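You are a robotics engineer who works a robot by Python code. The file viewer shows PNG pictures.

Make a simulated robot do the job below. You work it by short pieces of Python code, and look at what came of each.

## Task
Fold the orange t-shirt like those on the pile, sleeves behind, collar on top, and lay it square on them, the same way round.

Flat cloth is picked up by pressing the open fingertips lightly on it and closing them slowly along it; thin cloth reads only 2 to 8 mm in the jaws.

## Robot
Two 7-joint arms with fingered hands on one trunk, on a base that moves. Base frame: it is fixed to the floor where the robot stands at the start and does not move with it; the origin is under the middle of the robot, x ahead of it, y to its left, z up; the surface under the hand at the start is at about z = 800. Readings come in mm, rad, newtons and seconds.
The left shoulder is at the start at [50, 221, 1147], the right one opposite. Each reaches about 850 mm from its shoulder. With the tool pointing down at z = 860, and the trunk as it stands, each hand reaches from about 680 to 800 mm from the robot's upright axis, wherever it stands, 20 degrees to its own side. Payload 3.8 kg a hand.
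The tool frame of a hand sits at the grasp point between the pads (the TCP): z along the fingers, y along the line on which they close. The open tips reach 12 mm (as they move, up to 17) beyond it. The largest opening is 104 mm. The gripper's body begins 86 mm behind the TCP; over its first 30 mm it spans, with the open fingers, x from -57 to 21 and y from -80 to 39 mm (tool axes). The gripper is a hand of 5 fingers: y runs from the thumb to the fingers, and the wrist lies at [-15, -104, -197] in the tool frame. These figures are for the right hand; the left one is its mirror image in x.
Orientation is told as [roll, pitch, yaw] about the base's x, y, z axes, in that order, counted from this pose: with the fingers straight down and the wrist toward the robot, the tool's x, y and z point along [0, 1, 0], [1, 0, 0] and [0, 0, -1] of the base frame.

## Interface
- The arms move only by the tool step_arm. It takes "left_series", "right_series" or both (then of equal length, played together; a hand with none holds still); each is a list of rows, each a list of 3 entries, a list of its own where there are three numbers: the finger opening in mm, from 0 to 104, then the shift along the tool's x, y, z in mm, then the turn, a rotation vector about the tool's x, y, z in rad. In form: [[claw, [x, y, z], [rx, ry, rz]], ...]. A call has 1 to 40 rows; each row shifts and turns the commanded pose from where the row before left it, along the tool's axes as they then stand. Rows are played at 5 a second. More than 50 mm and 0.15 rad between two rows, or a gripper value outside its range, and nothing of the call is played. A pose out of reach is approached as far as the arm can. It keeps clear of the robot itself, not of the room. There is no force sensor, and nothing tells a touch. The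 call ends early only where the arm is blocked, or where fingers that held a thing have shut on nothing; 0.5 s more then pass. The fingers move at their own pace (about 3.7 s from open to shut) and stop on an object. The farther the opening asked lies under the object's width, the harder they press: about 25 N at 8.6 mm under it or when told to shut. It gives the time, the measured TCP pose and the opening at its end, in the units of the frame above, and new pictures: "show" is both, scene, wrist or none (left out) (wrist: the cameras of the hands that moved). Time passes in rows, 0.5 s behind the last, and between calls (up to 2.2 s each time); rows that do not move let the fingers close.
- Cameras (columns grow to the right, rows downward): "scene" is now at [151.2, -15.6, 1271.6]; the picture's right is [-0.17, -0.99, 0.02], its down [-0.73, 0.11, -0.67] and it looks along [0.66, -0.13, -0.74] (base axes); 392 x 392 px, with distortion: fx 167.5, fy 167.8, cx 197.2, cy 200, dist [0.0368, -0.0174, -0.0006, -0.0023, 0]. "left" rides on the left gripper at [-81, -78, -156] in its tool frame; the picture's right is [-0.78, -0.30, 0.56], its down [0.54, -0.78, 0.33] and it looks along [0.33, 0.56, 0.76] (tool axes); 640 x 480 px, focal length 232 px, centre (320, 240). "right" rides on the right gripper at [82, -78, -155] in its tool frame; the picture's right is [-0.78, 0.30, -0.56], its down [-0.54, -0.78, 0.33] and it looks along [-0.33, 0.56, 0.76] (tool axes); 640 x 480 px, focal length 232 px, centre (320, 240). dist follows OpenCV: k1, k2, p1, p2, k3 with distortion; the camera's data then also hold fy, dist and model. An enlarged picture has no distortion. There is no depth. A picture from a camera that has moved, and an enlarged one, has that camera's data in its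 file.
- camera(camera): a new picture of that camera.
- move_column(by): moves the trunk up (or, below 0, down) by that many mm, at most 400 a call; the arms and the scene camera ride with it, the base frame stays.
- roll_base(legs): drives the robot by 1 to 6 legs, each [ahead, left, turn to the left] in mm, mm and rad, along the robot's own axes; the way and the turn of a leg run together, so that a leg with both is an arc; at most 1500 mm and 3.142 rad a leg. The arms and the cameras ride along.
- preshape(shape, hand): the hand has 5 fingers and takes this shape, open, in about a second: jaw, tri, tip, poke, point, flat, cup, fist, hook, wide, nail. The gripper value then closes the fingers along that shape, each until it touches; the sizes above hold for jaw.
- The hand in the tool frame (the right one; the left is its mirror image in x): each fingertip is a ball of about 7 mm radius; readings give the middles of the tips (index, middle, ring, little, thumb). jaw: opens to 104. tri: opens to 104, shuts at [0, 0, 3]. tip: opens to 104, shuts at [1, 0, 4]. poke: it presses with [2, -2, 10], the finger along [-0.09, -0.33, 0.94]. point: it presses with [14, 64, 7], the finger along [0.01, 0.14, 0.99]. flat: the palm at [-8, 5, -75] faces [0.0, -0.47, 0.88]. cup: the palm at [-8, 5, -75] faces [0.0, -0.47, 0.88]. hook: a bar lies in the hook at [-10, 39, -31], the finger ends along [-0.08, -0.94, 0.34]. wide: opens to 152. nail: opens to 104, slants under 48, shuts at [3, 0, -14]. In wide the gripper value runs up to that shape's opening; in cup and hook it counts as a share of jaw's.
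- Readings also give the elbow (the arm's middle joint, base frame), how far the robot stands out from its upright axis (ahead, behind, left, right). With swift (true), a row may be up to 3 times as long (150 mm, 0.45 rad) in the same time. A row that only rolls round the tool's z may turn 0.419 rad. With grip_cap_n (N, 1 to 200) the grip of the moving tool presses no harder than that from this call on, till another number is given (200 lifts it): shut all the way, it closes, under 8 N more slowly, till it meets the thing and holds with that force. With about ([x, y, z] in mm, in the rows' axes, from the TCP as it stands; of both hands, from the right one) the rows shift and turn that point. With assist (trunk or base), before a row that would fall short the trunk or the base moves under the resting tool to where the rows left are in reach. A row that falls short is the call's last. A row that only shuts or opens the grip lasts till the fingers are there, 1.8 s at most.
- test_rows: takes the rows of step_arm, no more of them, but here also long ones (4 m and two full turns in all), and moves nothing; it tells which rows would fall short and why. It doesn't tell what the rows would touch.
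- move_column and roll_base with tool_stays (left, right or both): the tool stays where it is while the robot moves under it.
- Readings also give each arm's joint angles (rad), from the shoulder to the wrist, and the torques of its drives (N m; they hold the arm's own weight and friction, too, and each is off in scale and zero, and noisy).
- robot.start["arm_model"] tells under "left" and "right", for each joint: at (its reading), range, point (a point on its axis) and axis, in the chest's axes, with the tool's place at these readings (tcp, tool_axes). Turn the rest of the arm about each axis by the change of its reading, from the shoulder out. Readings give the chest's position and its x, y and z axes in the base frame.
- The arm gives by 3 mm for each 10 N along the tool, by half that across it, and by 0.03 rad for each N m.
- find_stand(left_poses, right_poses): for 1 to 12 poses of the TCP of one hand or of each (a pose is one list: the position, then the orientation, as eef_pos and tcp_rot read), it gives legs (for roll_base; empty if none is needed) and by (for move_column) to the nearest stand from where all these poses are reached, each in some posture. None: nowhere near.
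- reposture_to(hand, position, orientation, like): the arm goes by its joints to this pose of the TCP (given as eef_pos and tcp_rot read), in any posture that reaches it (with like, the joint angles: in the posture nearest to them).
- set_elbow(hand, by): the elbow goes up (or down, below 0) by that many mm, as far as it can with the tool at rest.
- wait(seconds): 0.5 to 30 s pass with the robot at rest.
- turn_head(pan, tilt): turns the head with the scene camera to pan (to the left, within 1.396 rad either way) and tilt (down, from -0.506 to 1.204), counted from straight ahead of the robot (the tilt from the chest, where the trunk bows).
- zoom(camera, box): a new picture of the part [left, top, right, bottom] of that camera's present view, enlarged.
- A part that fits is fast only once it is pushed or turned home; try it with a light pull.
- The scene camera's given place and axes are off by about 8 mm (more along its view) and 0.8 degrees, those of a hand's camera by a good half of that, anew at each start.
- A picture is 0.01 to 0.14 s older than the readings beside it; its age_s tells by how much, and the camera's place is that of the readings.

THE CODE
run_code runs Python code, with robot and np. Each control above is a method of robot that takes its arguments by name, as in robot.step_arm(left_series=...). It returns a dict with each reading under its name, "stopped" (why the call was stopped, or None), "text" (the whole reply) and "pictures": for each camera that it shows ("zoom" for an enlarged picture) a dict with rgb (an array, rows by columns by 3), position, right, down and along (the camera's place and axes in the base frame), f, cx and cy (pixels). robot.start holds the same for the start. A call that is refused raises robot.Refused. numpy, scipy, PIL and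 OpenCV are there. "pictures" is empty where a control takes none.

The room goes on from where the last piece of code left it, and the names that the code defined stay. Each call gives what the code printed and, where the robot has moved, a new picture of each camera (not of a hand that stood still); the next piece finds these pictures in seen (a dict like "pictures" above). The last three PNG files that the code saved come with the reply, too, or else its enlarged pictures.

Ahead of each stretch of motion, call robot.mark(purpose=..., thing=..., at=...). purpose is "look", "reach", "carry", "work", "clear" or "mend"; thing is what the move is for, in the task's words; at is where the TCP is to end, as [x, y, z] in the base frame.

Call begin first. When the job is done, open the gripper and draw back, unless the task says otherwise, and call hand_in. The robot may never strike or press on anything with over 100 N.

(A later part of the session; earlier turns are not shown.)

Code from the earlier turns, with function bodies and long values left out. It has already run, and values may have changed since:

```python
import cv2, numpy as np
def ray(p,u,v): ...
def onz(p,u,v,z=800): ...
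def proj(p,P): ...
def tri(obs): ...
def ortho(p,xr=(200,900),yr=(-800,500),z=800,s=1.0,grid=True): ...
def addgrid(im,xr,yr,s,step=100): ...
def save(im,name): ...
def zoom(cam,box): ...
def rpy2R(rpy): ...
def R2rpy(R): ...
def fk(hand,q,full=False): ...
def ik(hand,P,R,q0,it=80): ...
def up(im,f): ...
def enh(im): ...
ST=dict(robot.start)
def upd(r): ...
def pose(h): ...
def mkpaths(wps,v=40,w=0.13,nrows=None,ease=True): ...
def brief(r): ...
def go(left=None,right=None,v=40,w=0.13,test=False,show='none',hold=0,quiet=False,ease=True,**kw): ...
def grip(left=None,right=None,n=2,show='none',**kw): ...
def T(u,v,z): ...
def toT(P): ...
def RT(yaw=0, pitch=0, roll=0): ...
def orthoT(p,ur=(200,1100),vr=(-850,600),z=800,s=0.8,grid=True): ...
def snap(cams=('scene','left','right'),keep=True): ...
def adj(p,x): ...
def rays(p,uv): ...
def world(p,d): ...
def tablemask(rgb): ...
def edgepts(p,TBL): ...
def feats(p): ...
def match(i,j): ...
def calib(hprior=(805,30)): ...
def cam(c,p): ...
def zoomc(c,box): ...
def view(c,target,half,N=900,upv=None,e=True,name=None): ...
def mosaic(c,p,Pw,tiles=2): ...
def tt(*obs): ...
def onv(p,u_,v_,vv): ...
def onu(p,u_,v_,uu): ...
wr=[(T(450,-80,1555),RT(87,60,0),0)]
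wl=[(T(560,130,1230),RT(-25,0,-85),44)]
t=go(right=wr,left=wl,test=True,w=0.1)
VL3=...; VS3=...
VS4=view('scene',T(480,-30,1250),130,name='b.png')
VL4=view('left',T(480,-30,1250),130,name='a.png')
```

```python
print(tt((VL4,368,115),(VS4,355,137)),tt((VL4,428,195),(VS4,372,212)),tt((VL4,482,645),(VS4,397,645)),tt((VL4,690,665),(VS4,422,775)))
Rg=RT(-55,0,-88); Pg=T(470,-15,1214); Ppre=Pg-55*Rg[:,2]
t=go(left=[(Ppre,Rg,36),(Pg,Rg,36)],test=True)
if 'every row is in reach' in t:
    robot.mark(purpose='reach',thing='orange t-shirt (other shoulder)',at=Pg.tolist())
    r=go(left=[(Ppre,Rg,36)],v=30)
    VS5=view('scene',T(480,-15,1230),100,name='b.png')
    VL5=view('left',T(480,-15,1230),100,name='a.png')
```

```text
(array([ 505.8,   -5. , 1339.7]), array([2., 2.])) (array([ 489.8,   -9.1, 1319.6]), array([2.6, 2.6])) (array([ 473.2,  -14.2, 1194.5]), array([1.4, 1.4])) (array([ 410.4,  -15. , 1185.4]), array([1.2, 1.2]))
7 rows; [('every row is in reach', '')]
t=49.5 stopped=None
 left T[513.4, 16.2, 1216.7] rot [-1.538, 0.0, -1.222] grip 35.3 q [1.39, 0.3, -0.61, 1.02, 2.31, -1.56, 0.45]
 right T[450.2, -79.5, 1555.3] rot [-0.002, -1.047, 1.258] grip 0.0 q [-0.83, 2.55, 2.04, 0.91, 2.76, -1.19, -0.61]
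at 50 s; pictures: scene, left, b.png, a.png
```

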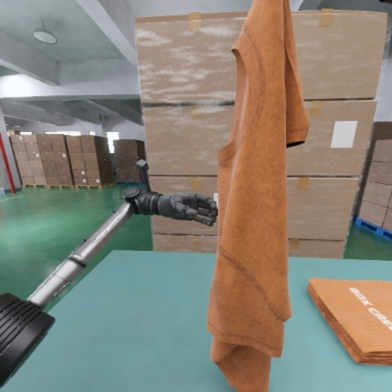

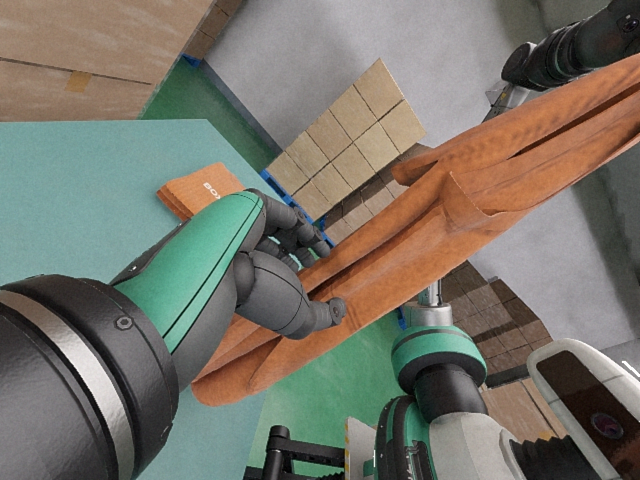

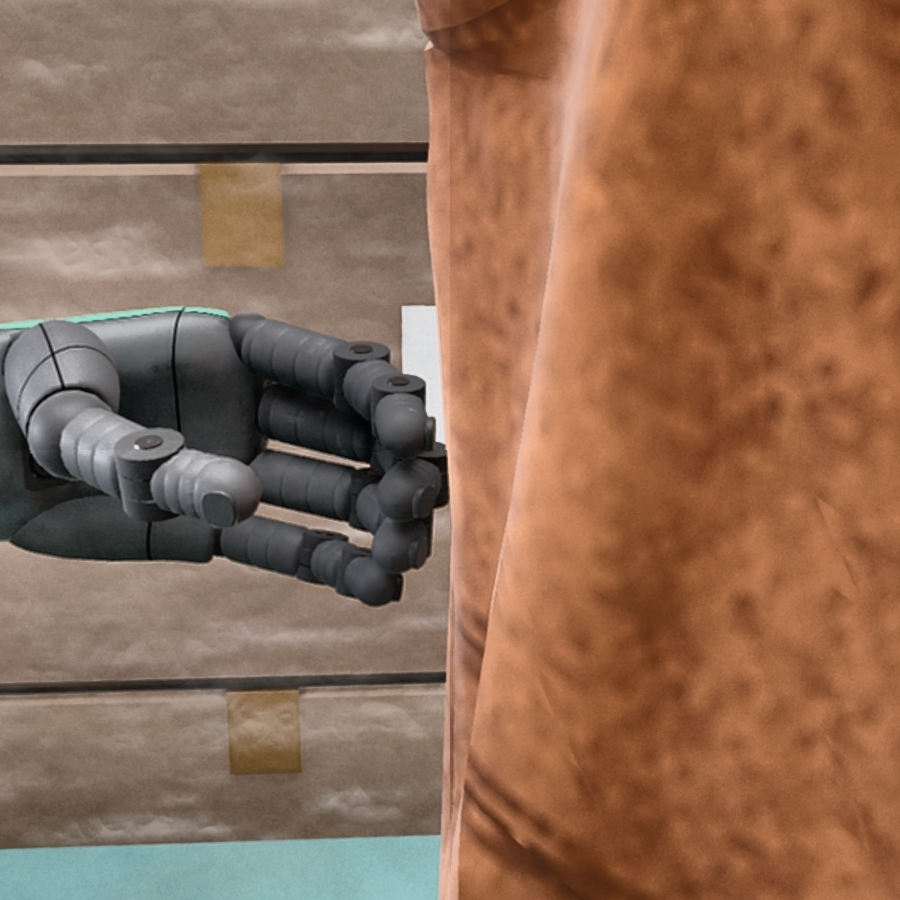

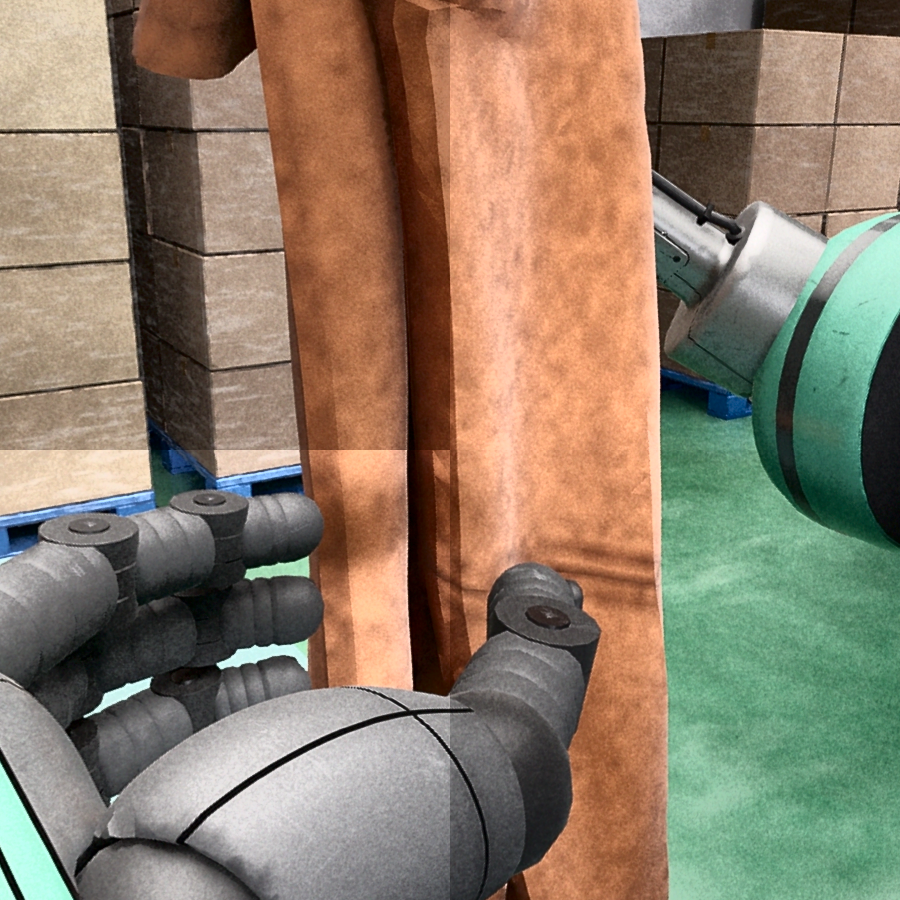

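```python
print(tt((VL5,457,585),(VL4,482,645)),tt((VL5,457,585),(VS5,457,620)),tt((VL5,408,430),(VL4,455,520)),tt((VL5,305,430),(VL4,362,520)))
p,R=pose('left'); print([toT(p+R@np.array(f)).round() for f in ST['left_fingertips']])
print(tt((VL5,298,527),(VS5,402,430)), tt((VL5,525,590),(VS5,235,490)))
```

```text
(array([ 471.1,  -26.5, 1190.5]), array([0.4, 0.4])) (array([ 475.2,  -17.5, 1192.8]), array([2.1, 2.1])) (array([ 476. ,  -42.1, 1226.1]), array([0.6, 0.6])) (array([ 504.5,  -38.8, 1230. ]), array([2.1, 2.1]))
[array([ 524.,   -6., 1222.]), array([ 525.,   -6., 1206.]), array([ 529.,   -4., 1190.]), array([ 540.,    0., 1175.]), array([ 495.,   36., 1217.])]
(array([ 520.4,   -5.7, 1223.1]), array([0.4, 0.4])) (array([ 492.2,   33.3, 1218.2]), array([0.9, 0.9]))
at 50 s; pictures: none, as the robot has not moved
```

```python
r=go(left=[(T(482,-7,1214),RT(-58,0,-88),36),(T(456,-17,1213),RT(-60,0,-88),36)],v=20)
VL6=view('left',T(470,-15,1220),80,name='a.png')
VS6=view('scene',T(470,-15,1220),100,name='b.png')
```

```text
t=51.7 stopped=None
 left T[456.8, -16.7, 1212.7] rot [-1.538, 0.0, -1.309] grip 35.3 q [1.28, 0.32, -0.63, 1.28, 2.33, -1.47, 0.53]
 right T[450.3, -80.0, 1555.2] rot [-0.002, -1.047, 1.256] grip 0.0 q [-0.84, 2.55, 2.04, 0.91, 2.76, -1.19, -0.61]
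at 52 s; pictures: scene, left, a.png, b.png
```

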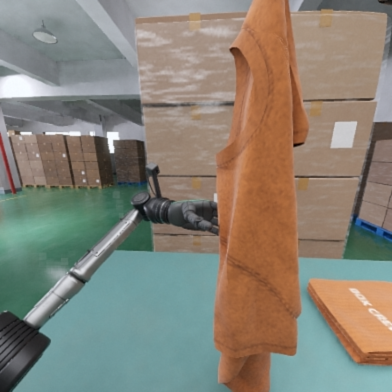

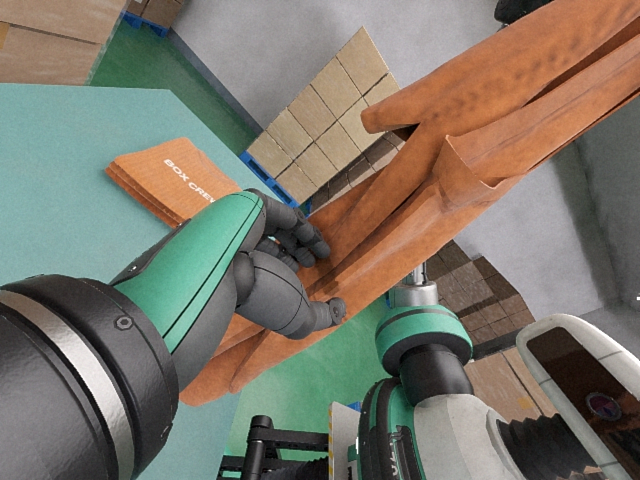

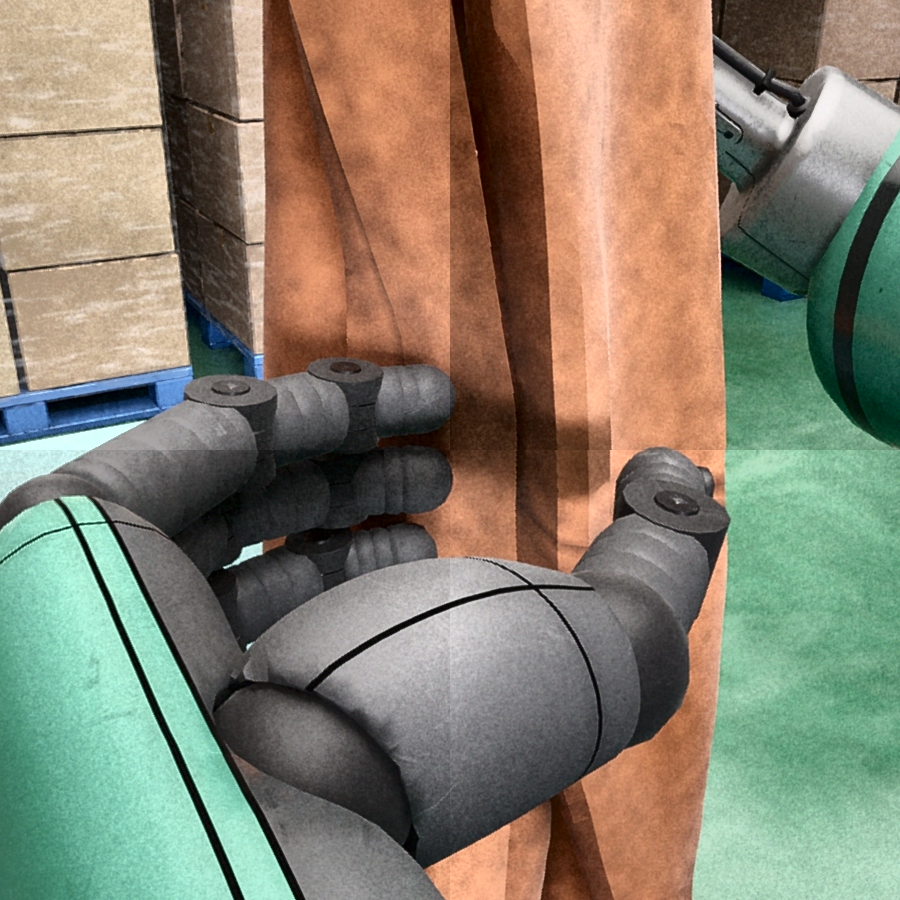

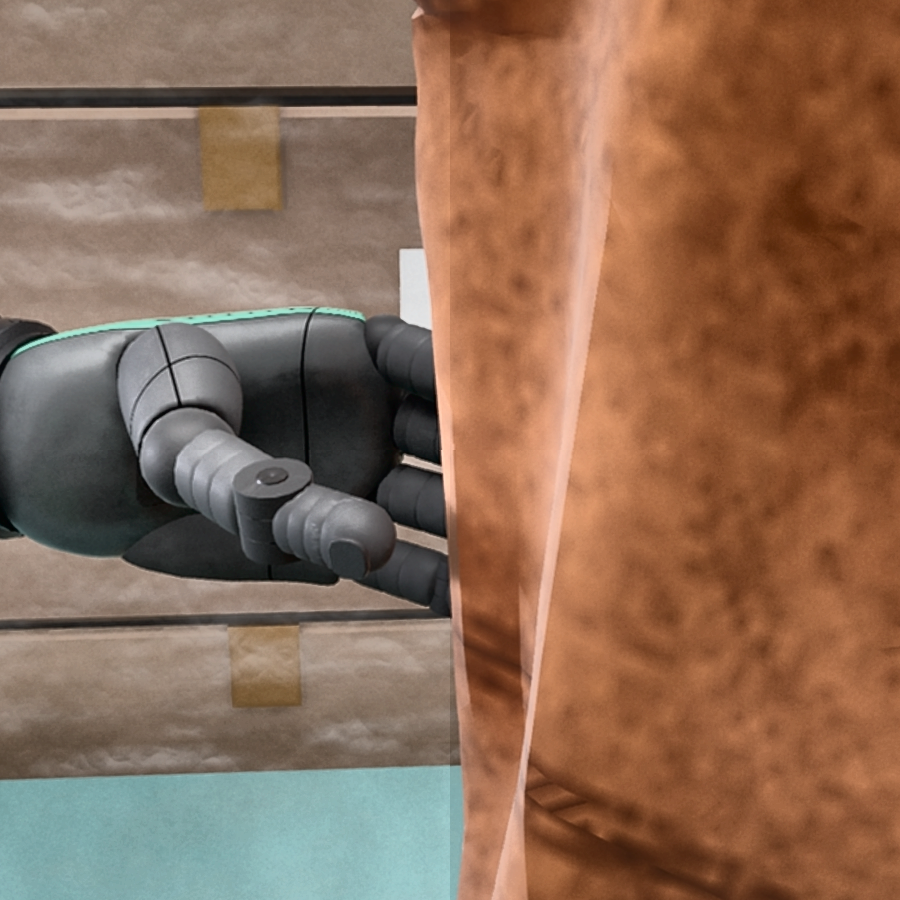

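```python
print(tt((VL6,552,545),(VS6,457,632)))
VL7=view('left',T(450,-15,1250),110,name='a.png')
VS7=view('scene',T(450,-15,1250),110,name='b.png')
p,R=pose('left'); print([toT(p+R@np.array(f)).round() for f in ST['left_fingertips']])
```

```text
(array([ 444.2,  -16.5, 1190.2]), array([2.5, 2.5]))
[array([ 466.,  -40., 1218.]), array([ 467.,  -40., 1202.]), array([ 471.,  -39., 1186.]), array([ 482.,  -35., 1171.]), array([ 440.,    4., 1213.])]
at 54 s; pictures: a.png, b.png
```

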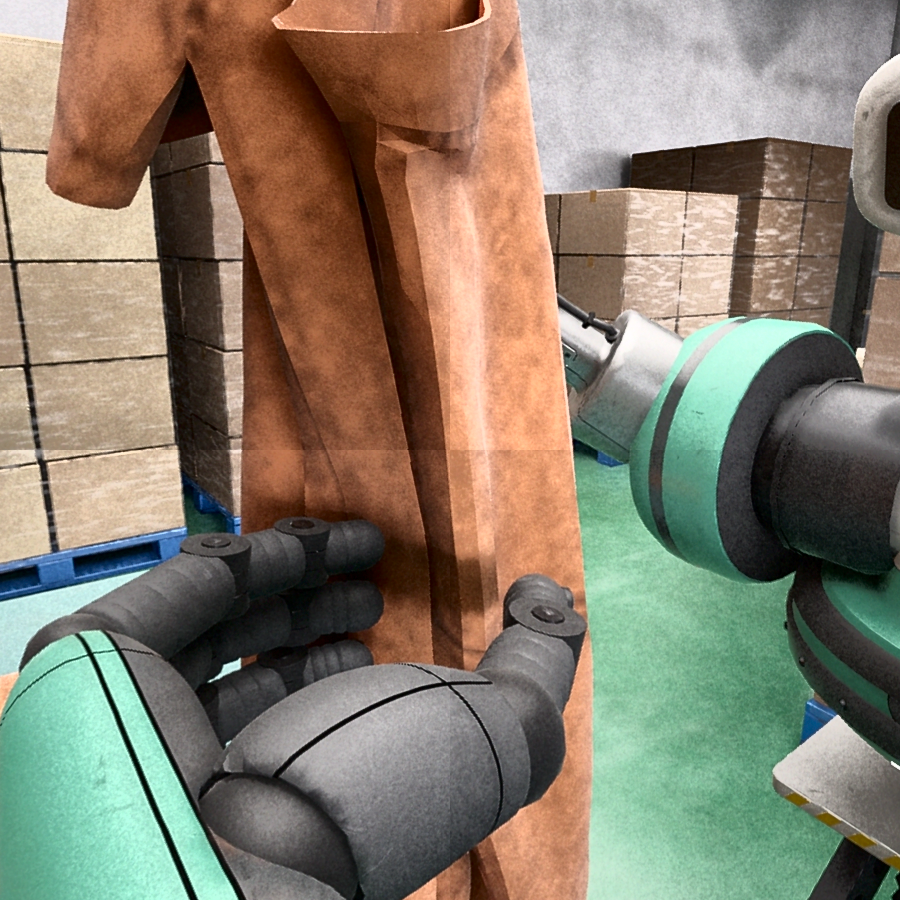

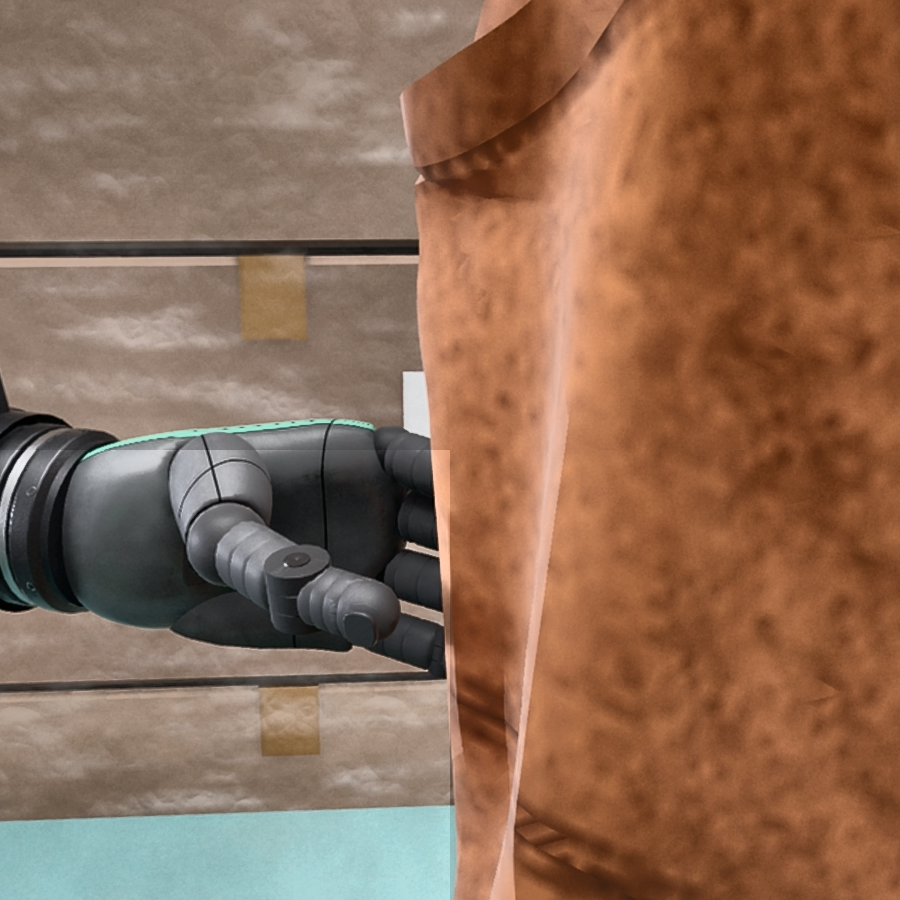

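```python
def gray(p): 
    g=cv2.cvtColor(p['rgb'],cv2.COLOR_RGB2GRAY).astype(np.float32); return np.log(g+10)
def sweep(ref,others,d0,d1,step=1.0,win=9,sc=0.5,blur=1.5):
    N=ref['rgb'].shape[0]; n=int(N*sc)
    xx,yy=np.meshgrid((np.arange(n)+.5)/sc-.5,(np.arange(n)+.5)/sc-.5)
    D=ref['along']+((xx-ref['cx'])/ref['f'])[...,None]*ref['right']+((yy-ref['cy'])/ref['f'])[...,None]*ref['down']
    def bp(g): return cv2.GaussianBlur(g,(0,0),blur)-cv2.GaussianBlur(g,(0,0),blur*3)
    a=bp(cv2.resize(gray(ref),(n,n),interpolation=cv2.INTER_AREA)); G=lambda x: cv2.GaussianBlur(x,(0,0),win)
    aa=G(a*a); gs=[gray(o) for o in others]; ds=np.arange(d0,d1,step); best=np.full((n,n),-9.,np.float32); bd=np.zeros((n,n))
    for d in ds:
        Pw=ref['position']+D*d; s=0
        for o,g in zip(others,gs):
            uv=np.nan_to_num(proj(o,Pw),nan=-10).astype(np.float32); b=bp(cv2.remap(g,uv[...,0],uv[...,1],cv2.INTER_LINEAR))
            s=s+G(a*b)/np.sqrt(aa*G(b*b)+1e-10)
        s=s/len(others); m=s>best; best[m]=s[m]; bd[m]=d
    return toT(ref['position']+D*bd[...,None]),best
def clothmask(rgb):
    h=cv2.cvtColor(cv2.GaussianBlur(rgb,(0,0),1),cv2.COLOR_RGB2HSV); return ((h[...,0]<17)|(h[...,0]>175))&(h[...,1]>95)&(h[...,2]>35)
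Pw,sc_=sweep(VL5,[VL4],190,340,win=7)
m=cv2.resize(clothmask(VL5['rgb']).astype(np.uint8),Pw.shape[:2])>0
im=np.full((900,900,3),255,np.uint8)
for (z0,z1),col in zip([(1190,1220),(1220,1255),(1255,1290),(1290,1325)],[(255,0,0),(0,160,0),(0,0,255),(0,0,0)]):
    k=m&(sc_>0.55)&(Pw[...,2]>z0)&(Pw[...,2]<z1)
    for p in Pw[k][::2]: cv2.circle(im,(int((50-p[1])*5),int((560-p[0])*5)),1,col,-1)
save(addgrid(im,(380,560),(-130,50),5,step=20),'a.png')
print(toT(VL5['position']),toT(VL4['position']))
```

```text
[ 592.2554  173.7993 1302.8418] [ 545.7941  301.7274 1324.7222]
at 54 s; pictures: a.png
```

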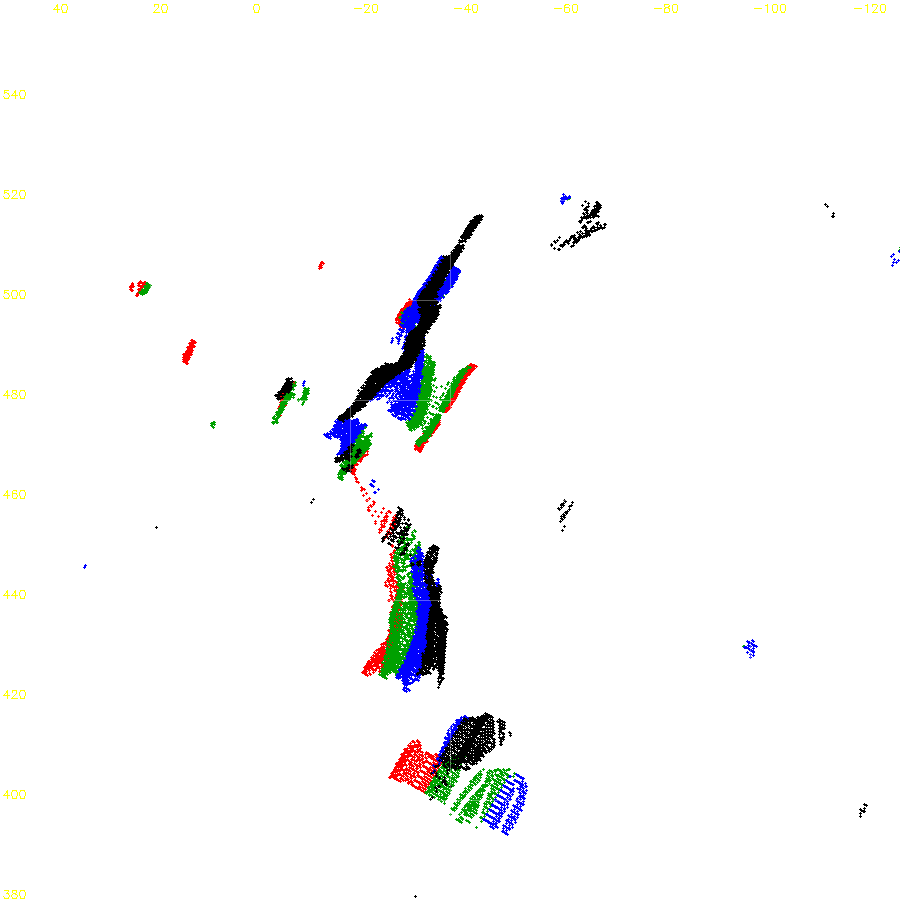

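```python
wl=[(T(463,-14,1214),RT(-35,0,-88),32),(T(468,-21,1214),RT(-12,0,-88),32)]
t=go(left=wl,test=True)
if 'every row is in reach' in t:
    robot.mark(purpose='mend',thing='orange t-shirt (other shoulder)',at=wl[-1][0].tolist())
    r=go(left=wl,v=20,hold=3)
```

```text
8 rows; [('every row is in reach', '')]
t=56.5 stopped=None
 left T[467.4, -20.5, 1213.9] rot [-1.536, -0.003, -0.468] grip 31.0 q [1.15, 0.85, -0.75, 2.09, 1.61, -0.52, 1.38]
 right T[450.4, -79.9, 1555.2] rot [-0.002, -1.047, 1.256] grip 0.0 q [-0.84, 2.55, 2.04, 0.91, 2.76, -1.19, -0.61]
at 57 s; pictures: scene, left
```

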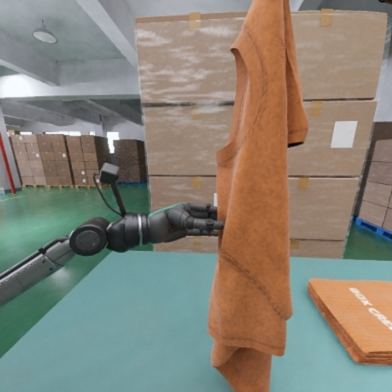

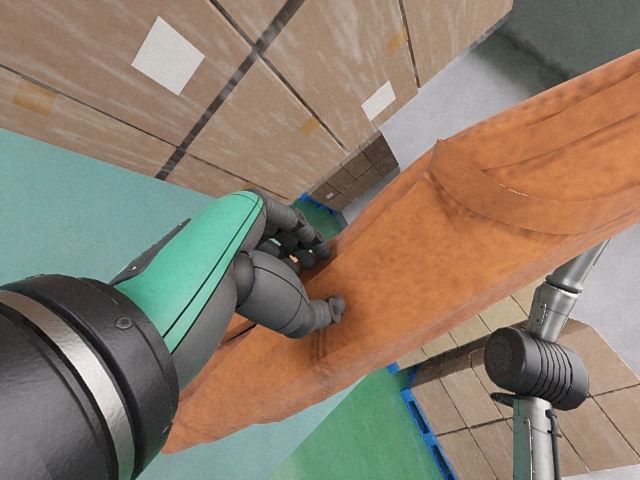

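```python
VL8=view('left',T(465,-15,1230),90,name='a.png')
VS8=view('scene',T(465,-15,1230),100,name='b.png')
p,R=pose('left'); print([toT(p+R@np.array(f)).round() for f in ST['left_fingertips']])
```

```text
[array([ 489.,  -29., 1220.]), array([ 489.,  -29., 1203.]), array([ 491.,  -24., 1187.]), array([ 495.,  -13., 1171.]), array([ 444.,  -19., 1213.])]
at 57 s; pictures: a.png, b.png
```

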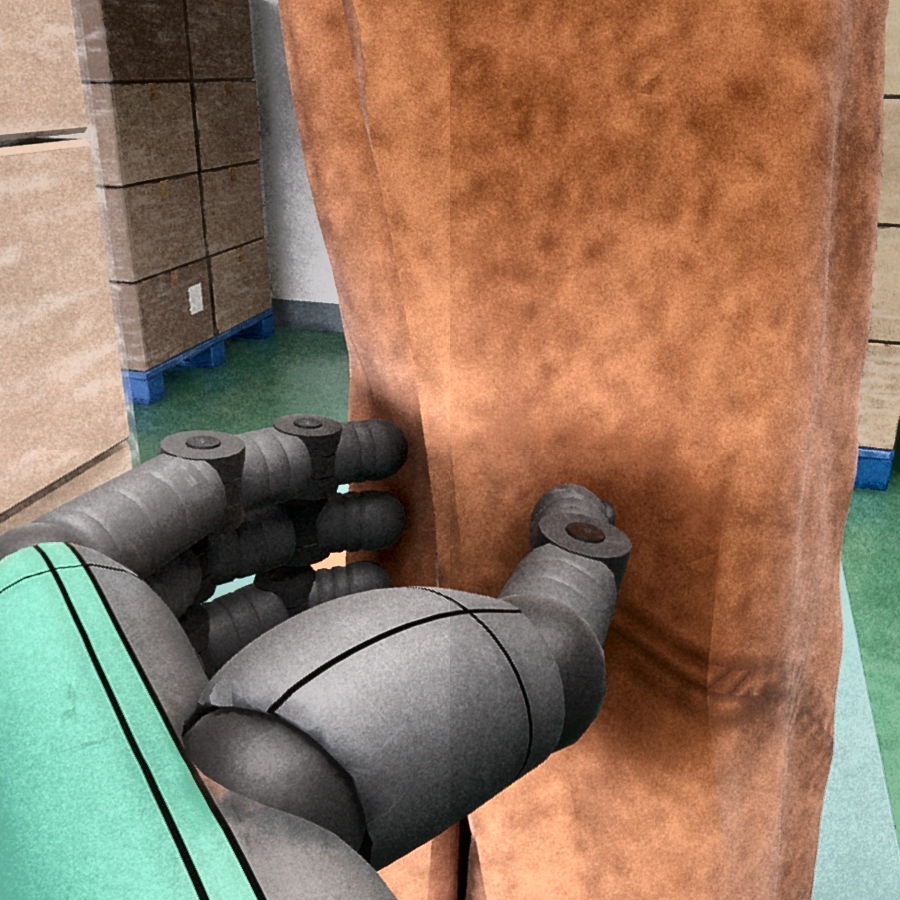

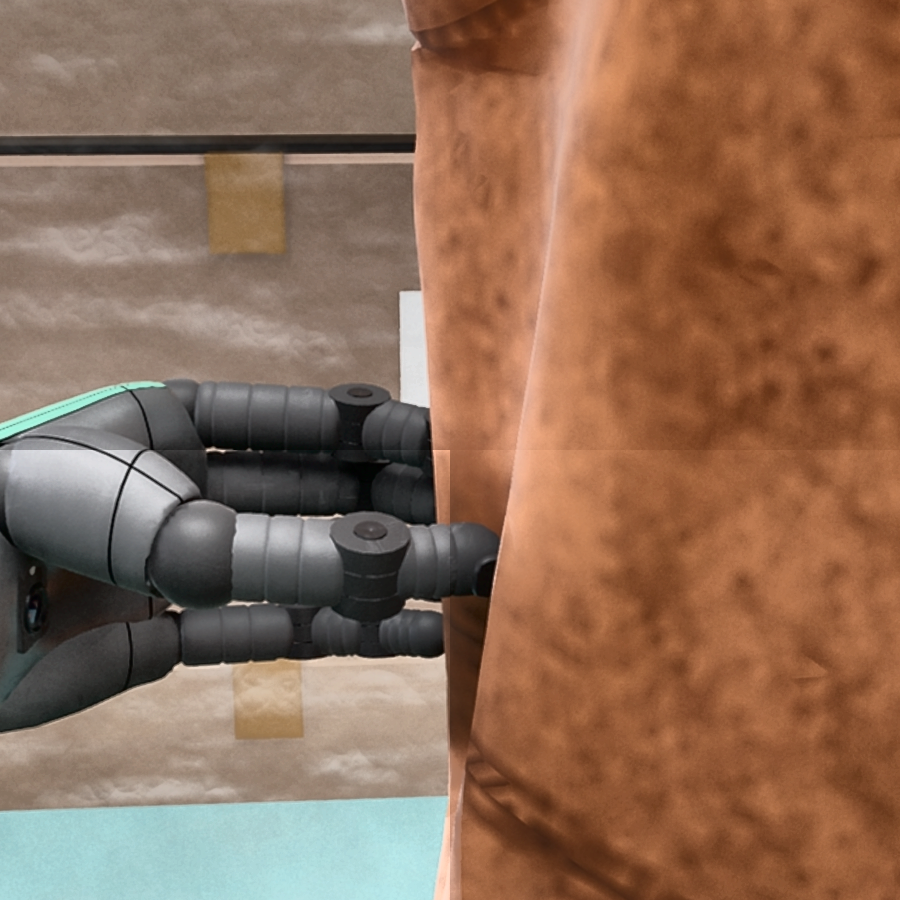

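```python
robot.mark(purpose='reach',thing='orange t-shirt (other shoulder)',at=ST['left_eef_pos'])
r=grip(left=0,n=1)
wl=[(T(475,90,1300),RT(-15,15,-60),0)]
wr=[(T(460,-110,1530),RT(65,55,0),0)]
t=go(left=wl,right=wr,test=True)
if 'every row is in reach' in t:
    robot.mark(purpose='work',thing='orange t-shirt',at=wl[-1][0].tolist())
    r=go(left=wl,right=wr,v=30)
    VL8=view('left',T(470,50,1300),130,name='a.png')
```

```text
t=58.6 stopped=None
 left T[467.5, -20.6, 1213.9] rot [-1.536, -0.002, -0.468] grip 0.0 q [1.15, 0.85, -0.75, 2.09, 1.61, -0.53, 1.38]
 right T[450.4, -80.0, 1555.2] rot [-0.002, -1.047, 1.258] grip 0.0 q [-0.84, 2.55, 2.04, 0.91, 2.76, -1.19, -0.61]
6 rows; [('every row is in reach', '')]
t=60.3 stopped=None
 left T[475.6, 90.1, 1299.9] rot [-1.044, -0.258, -0.524] grip 0.0 q [1.44, 0.93, -0.56, 1.86, 1.85, -1.05, 0.88]
 right T[459.9, -109.9, 1530.2] rot [0.0, -0.964, 0.876] grip 0.0 q [-0.71, 2.29, 1.85, 1.28, 2.5, -0.94, -0.34]
at 61 s; pictures: scene, right, left, a.png
```

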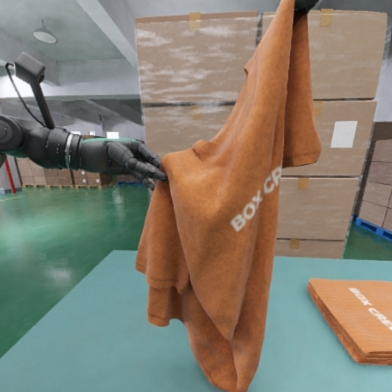

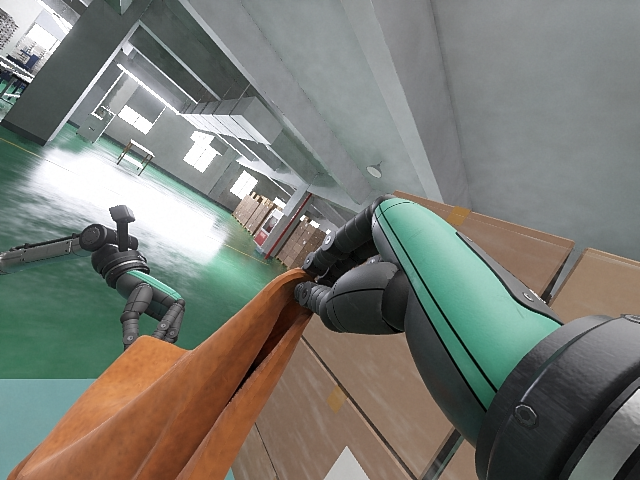

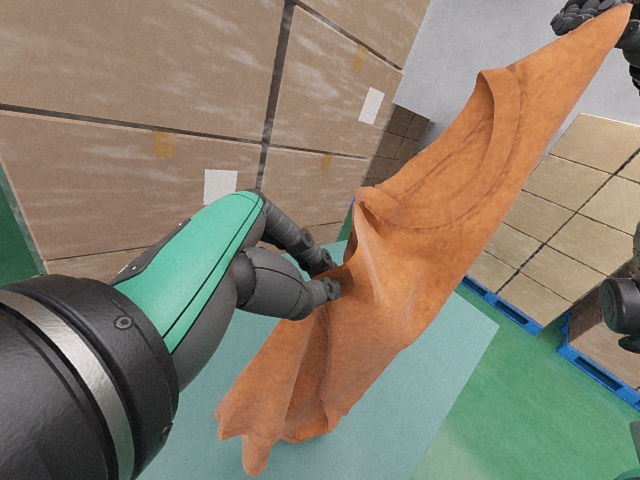

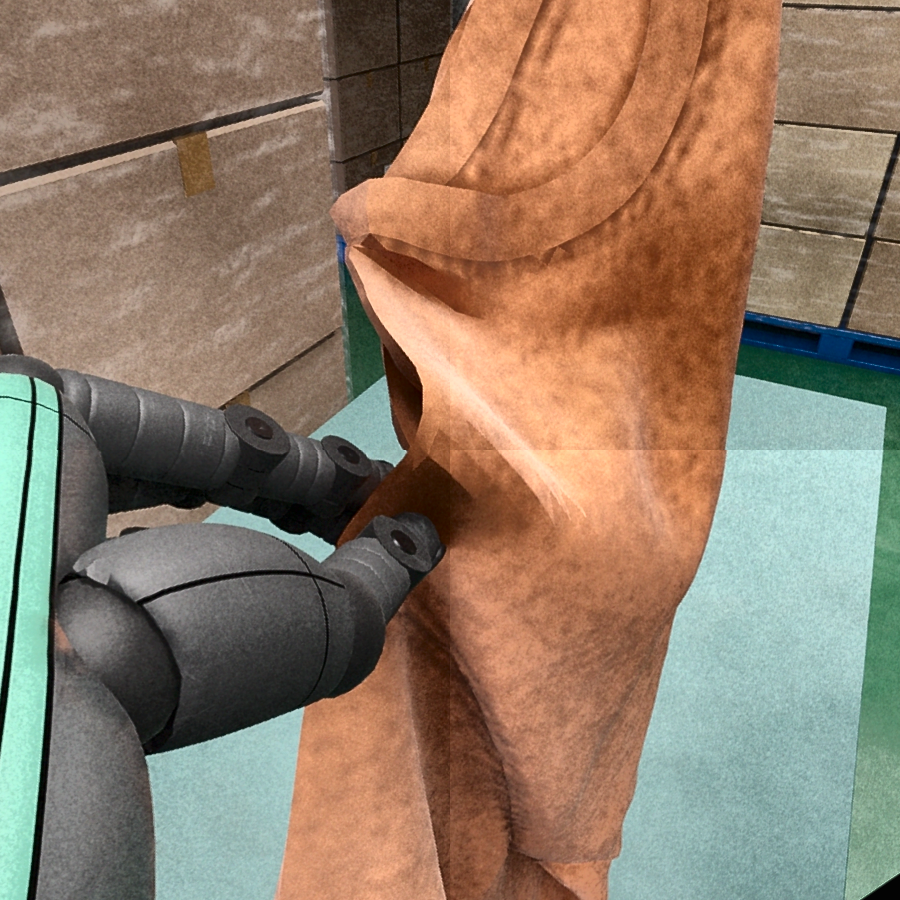

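```python
wl=[(T(490,165,1420),RT(-12,35,-25),0),(T(520,177,1510),RT(-10,50,0),0)]
wr=[(T(490,-150,1520),RT(35,52,0),0),(T(520,-177,1510),RT(10,50,0),0)]
t=go(left=wl,right=wr,test=True)
if 'every row is in reach' in t:
    robot.mark(purpose='work',thing='orange t-shirt',at=wl[-1][0].tolist())
    r=go(left=wl,right=wr,v=35,hold=2)
    VS9=view('scene',T(520,0,1220),400,name='a.png')
```

```text
11 rows; [('every row is in reach', '')]
t=65.6 stopped=None
 left T[519.9, 176.3, 1510.1] rot [0.002, -0.875, -0.435] grip 0.0 q [2.23, 0.7, -0.87, 1.55, 1.02, -1.38, 0.58]
 right T[520.9, -176.9, 1510.0] rot [0.0, -0.871, -0.086] grip 0.0 q [-0.24, 2.3, 1.33, 1.56, 1.48, -0.98, 0.72]
at 66 s; pictures: scene, right, left, a.png
```

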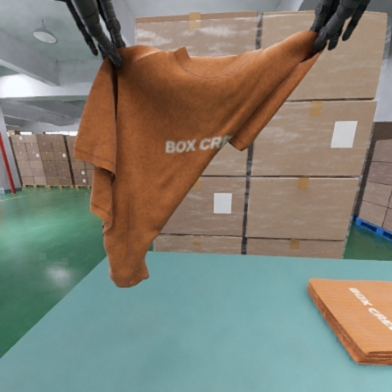

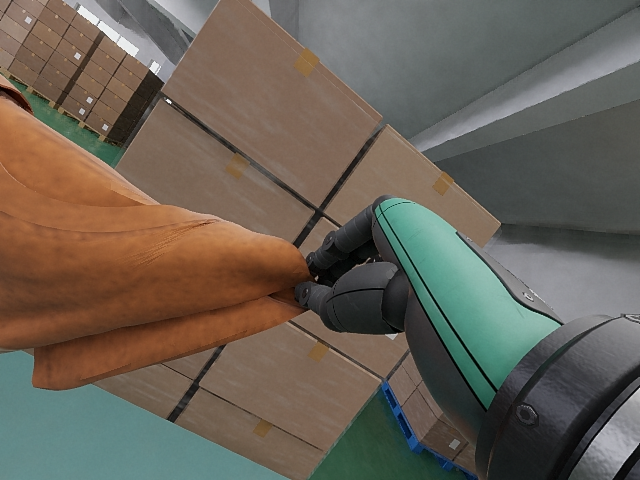

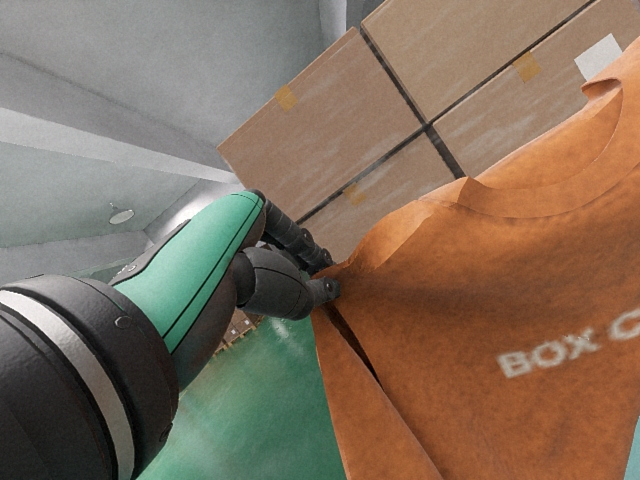

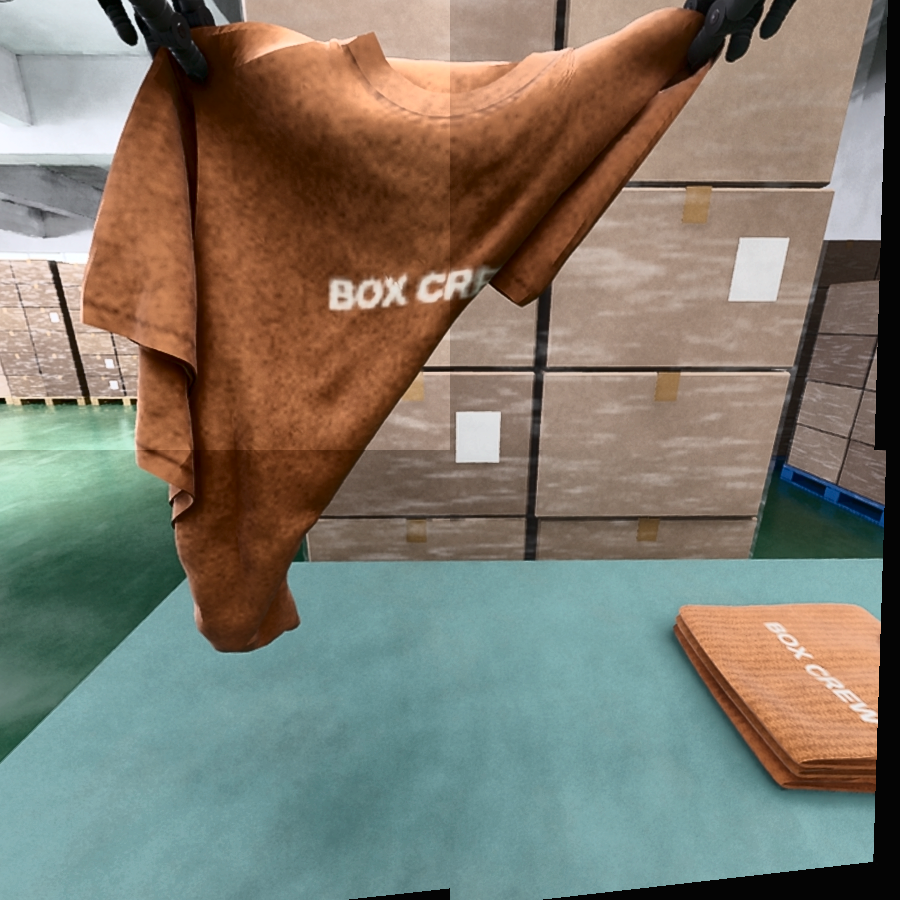

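```python
VS9=view('scene',T(520,140,1500),90,name='a.png')
VL9=view('left',T(525,150,1500),80,name='b.png')
VS10=view('scene',T(520,-20,1480),220,name='c.png')
print(ST['left_joint torques'],ST['right_joint torques'],ST['left_fingertips'])
```

```text
[12.41, -1.43, 4.61, -1.91, -1.11, 1.04, 0.02] [9.58, 4.21, 4.2, -5.07, -0.82, 0.68, -0.14] [[-6.9, 3.9, 4.9], [6.1, 3.8, 6.6], [26.5, 0.0, -0.2], [43.4, 0.5, -12.0], [-1.4, -9.6, 4.4]]
at 67 s; pictures: a.png, b.png, c.png
```

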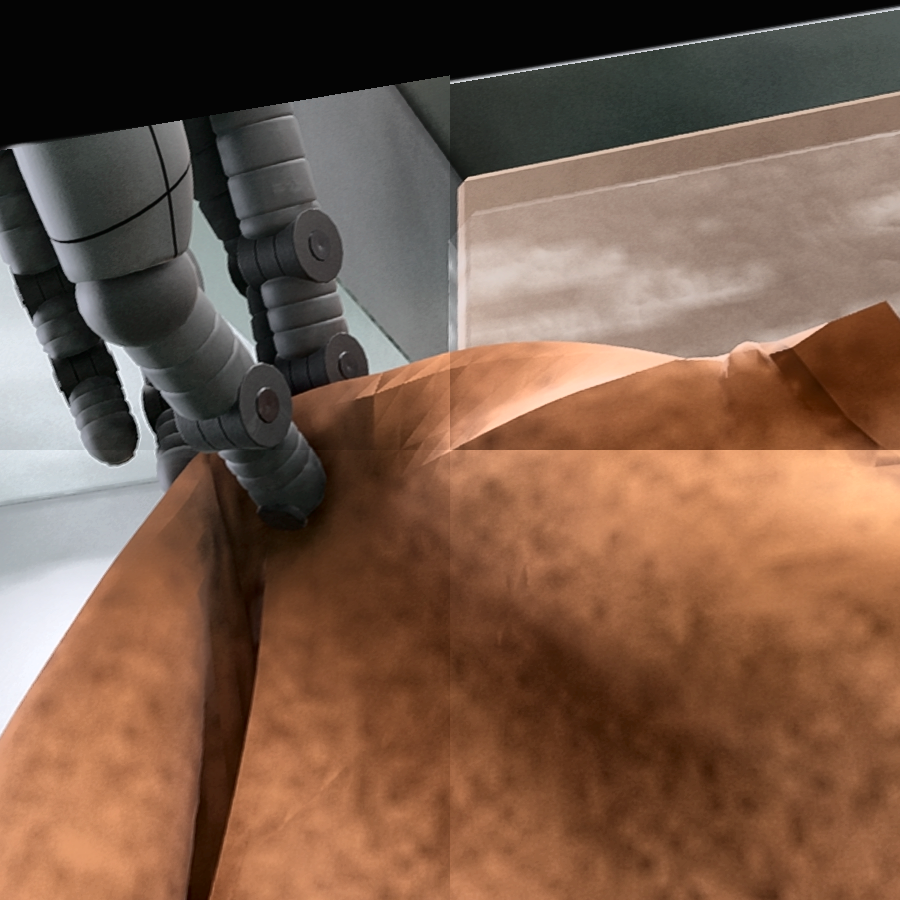

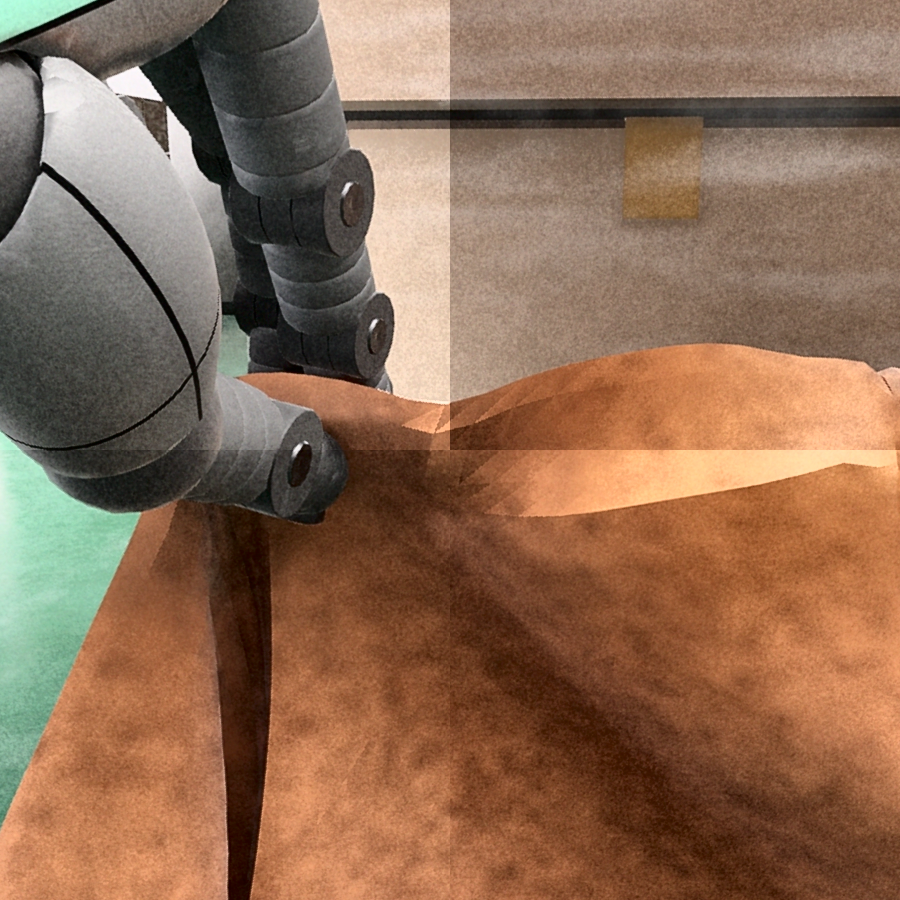

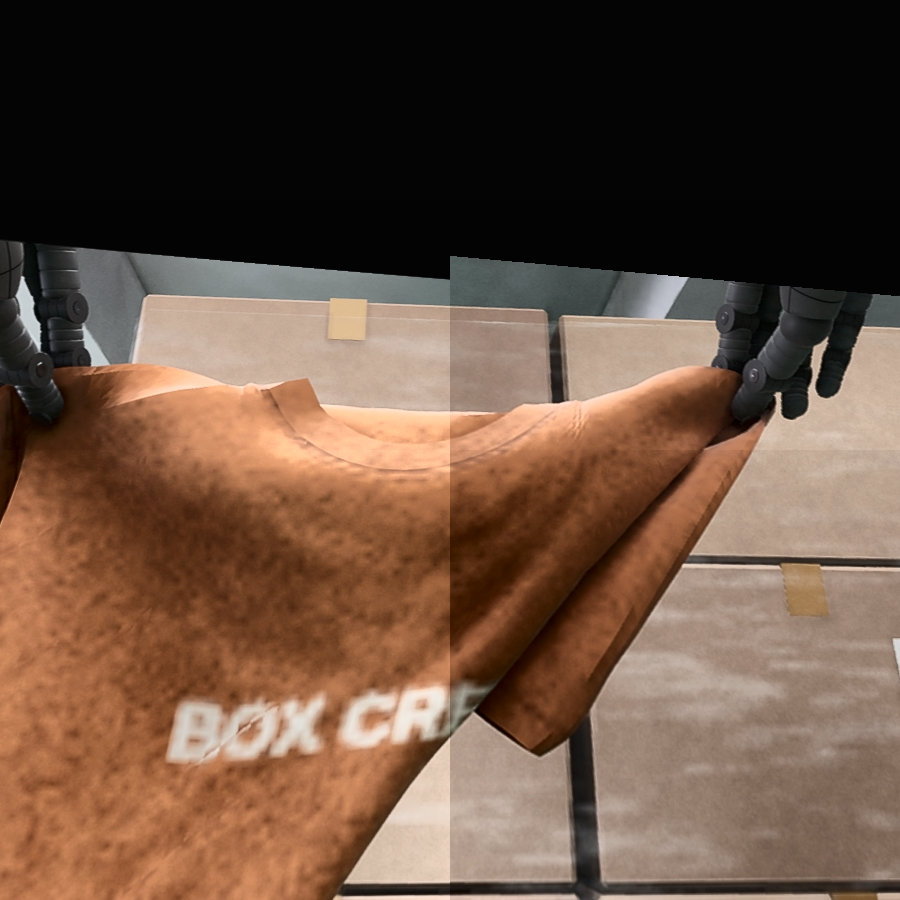

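```python
robot.mark(purpose='mend',thing='orange t-shirt',at=T(520,202,1510).tolist())
r=go(left=[(T(520,202,1510),None,0)],v=8,hold=2,grip_cap_n=3)
print(ST['left_joint torques'],ST['right_joint torques'],ST['left_fingertips'])
VS9=view('scene',T(520,0,1260),400,name='a.png')
VL9=view('left',T(525,170,1500),80,name='b.png')
```

```text
t=68.8 stopped=None
 left T[518.9, 200.3, 1510.1] rot [0.0, -0.876, -0.437] grip 0.0 q [2.21, 0.75, -0.84, 1.55, 1.05, -1.37, 0.53]
 right T[520.3, -175.5, 1510.4] rot [0.002, -0.873, -0.082] grip 0.0 q [-0.24, 2.3, 1.33, 1.56, 1.48, -0.98, 0.72]
[12.09, -0.2, 4.96, -2.71, -1.59, 0.63, -0.2] [9.12, 2.73, 3.61, -5.84, -1.25, 0.28, -0.23] [[-6.9, 3.9, 4.9], [11.0, 3.5, 6.6], [26.5, 0.0, -0.2], [43.4, 0.5, -12.0], [-0.8, -12.0, 4.0]]
at 70 s; pictures: scene, left, a.png, b.png
```

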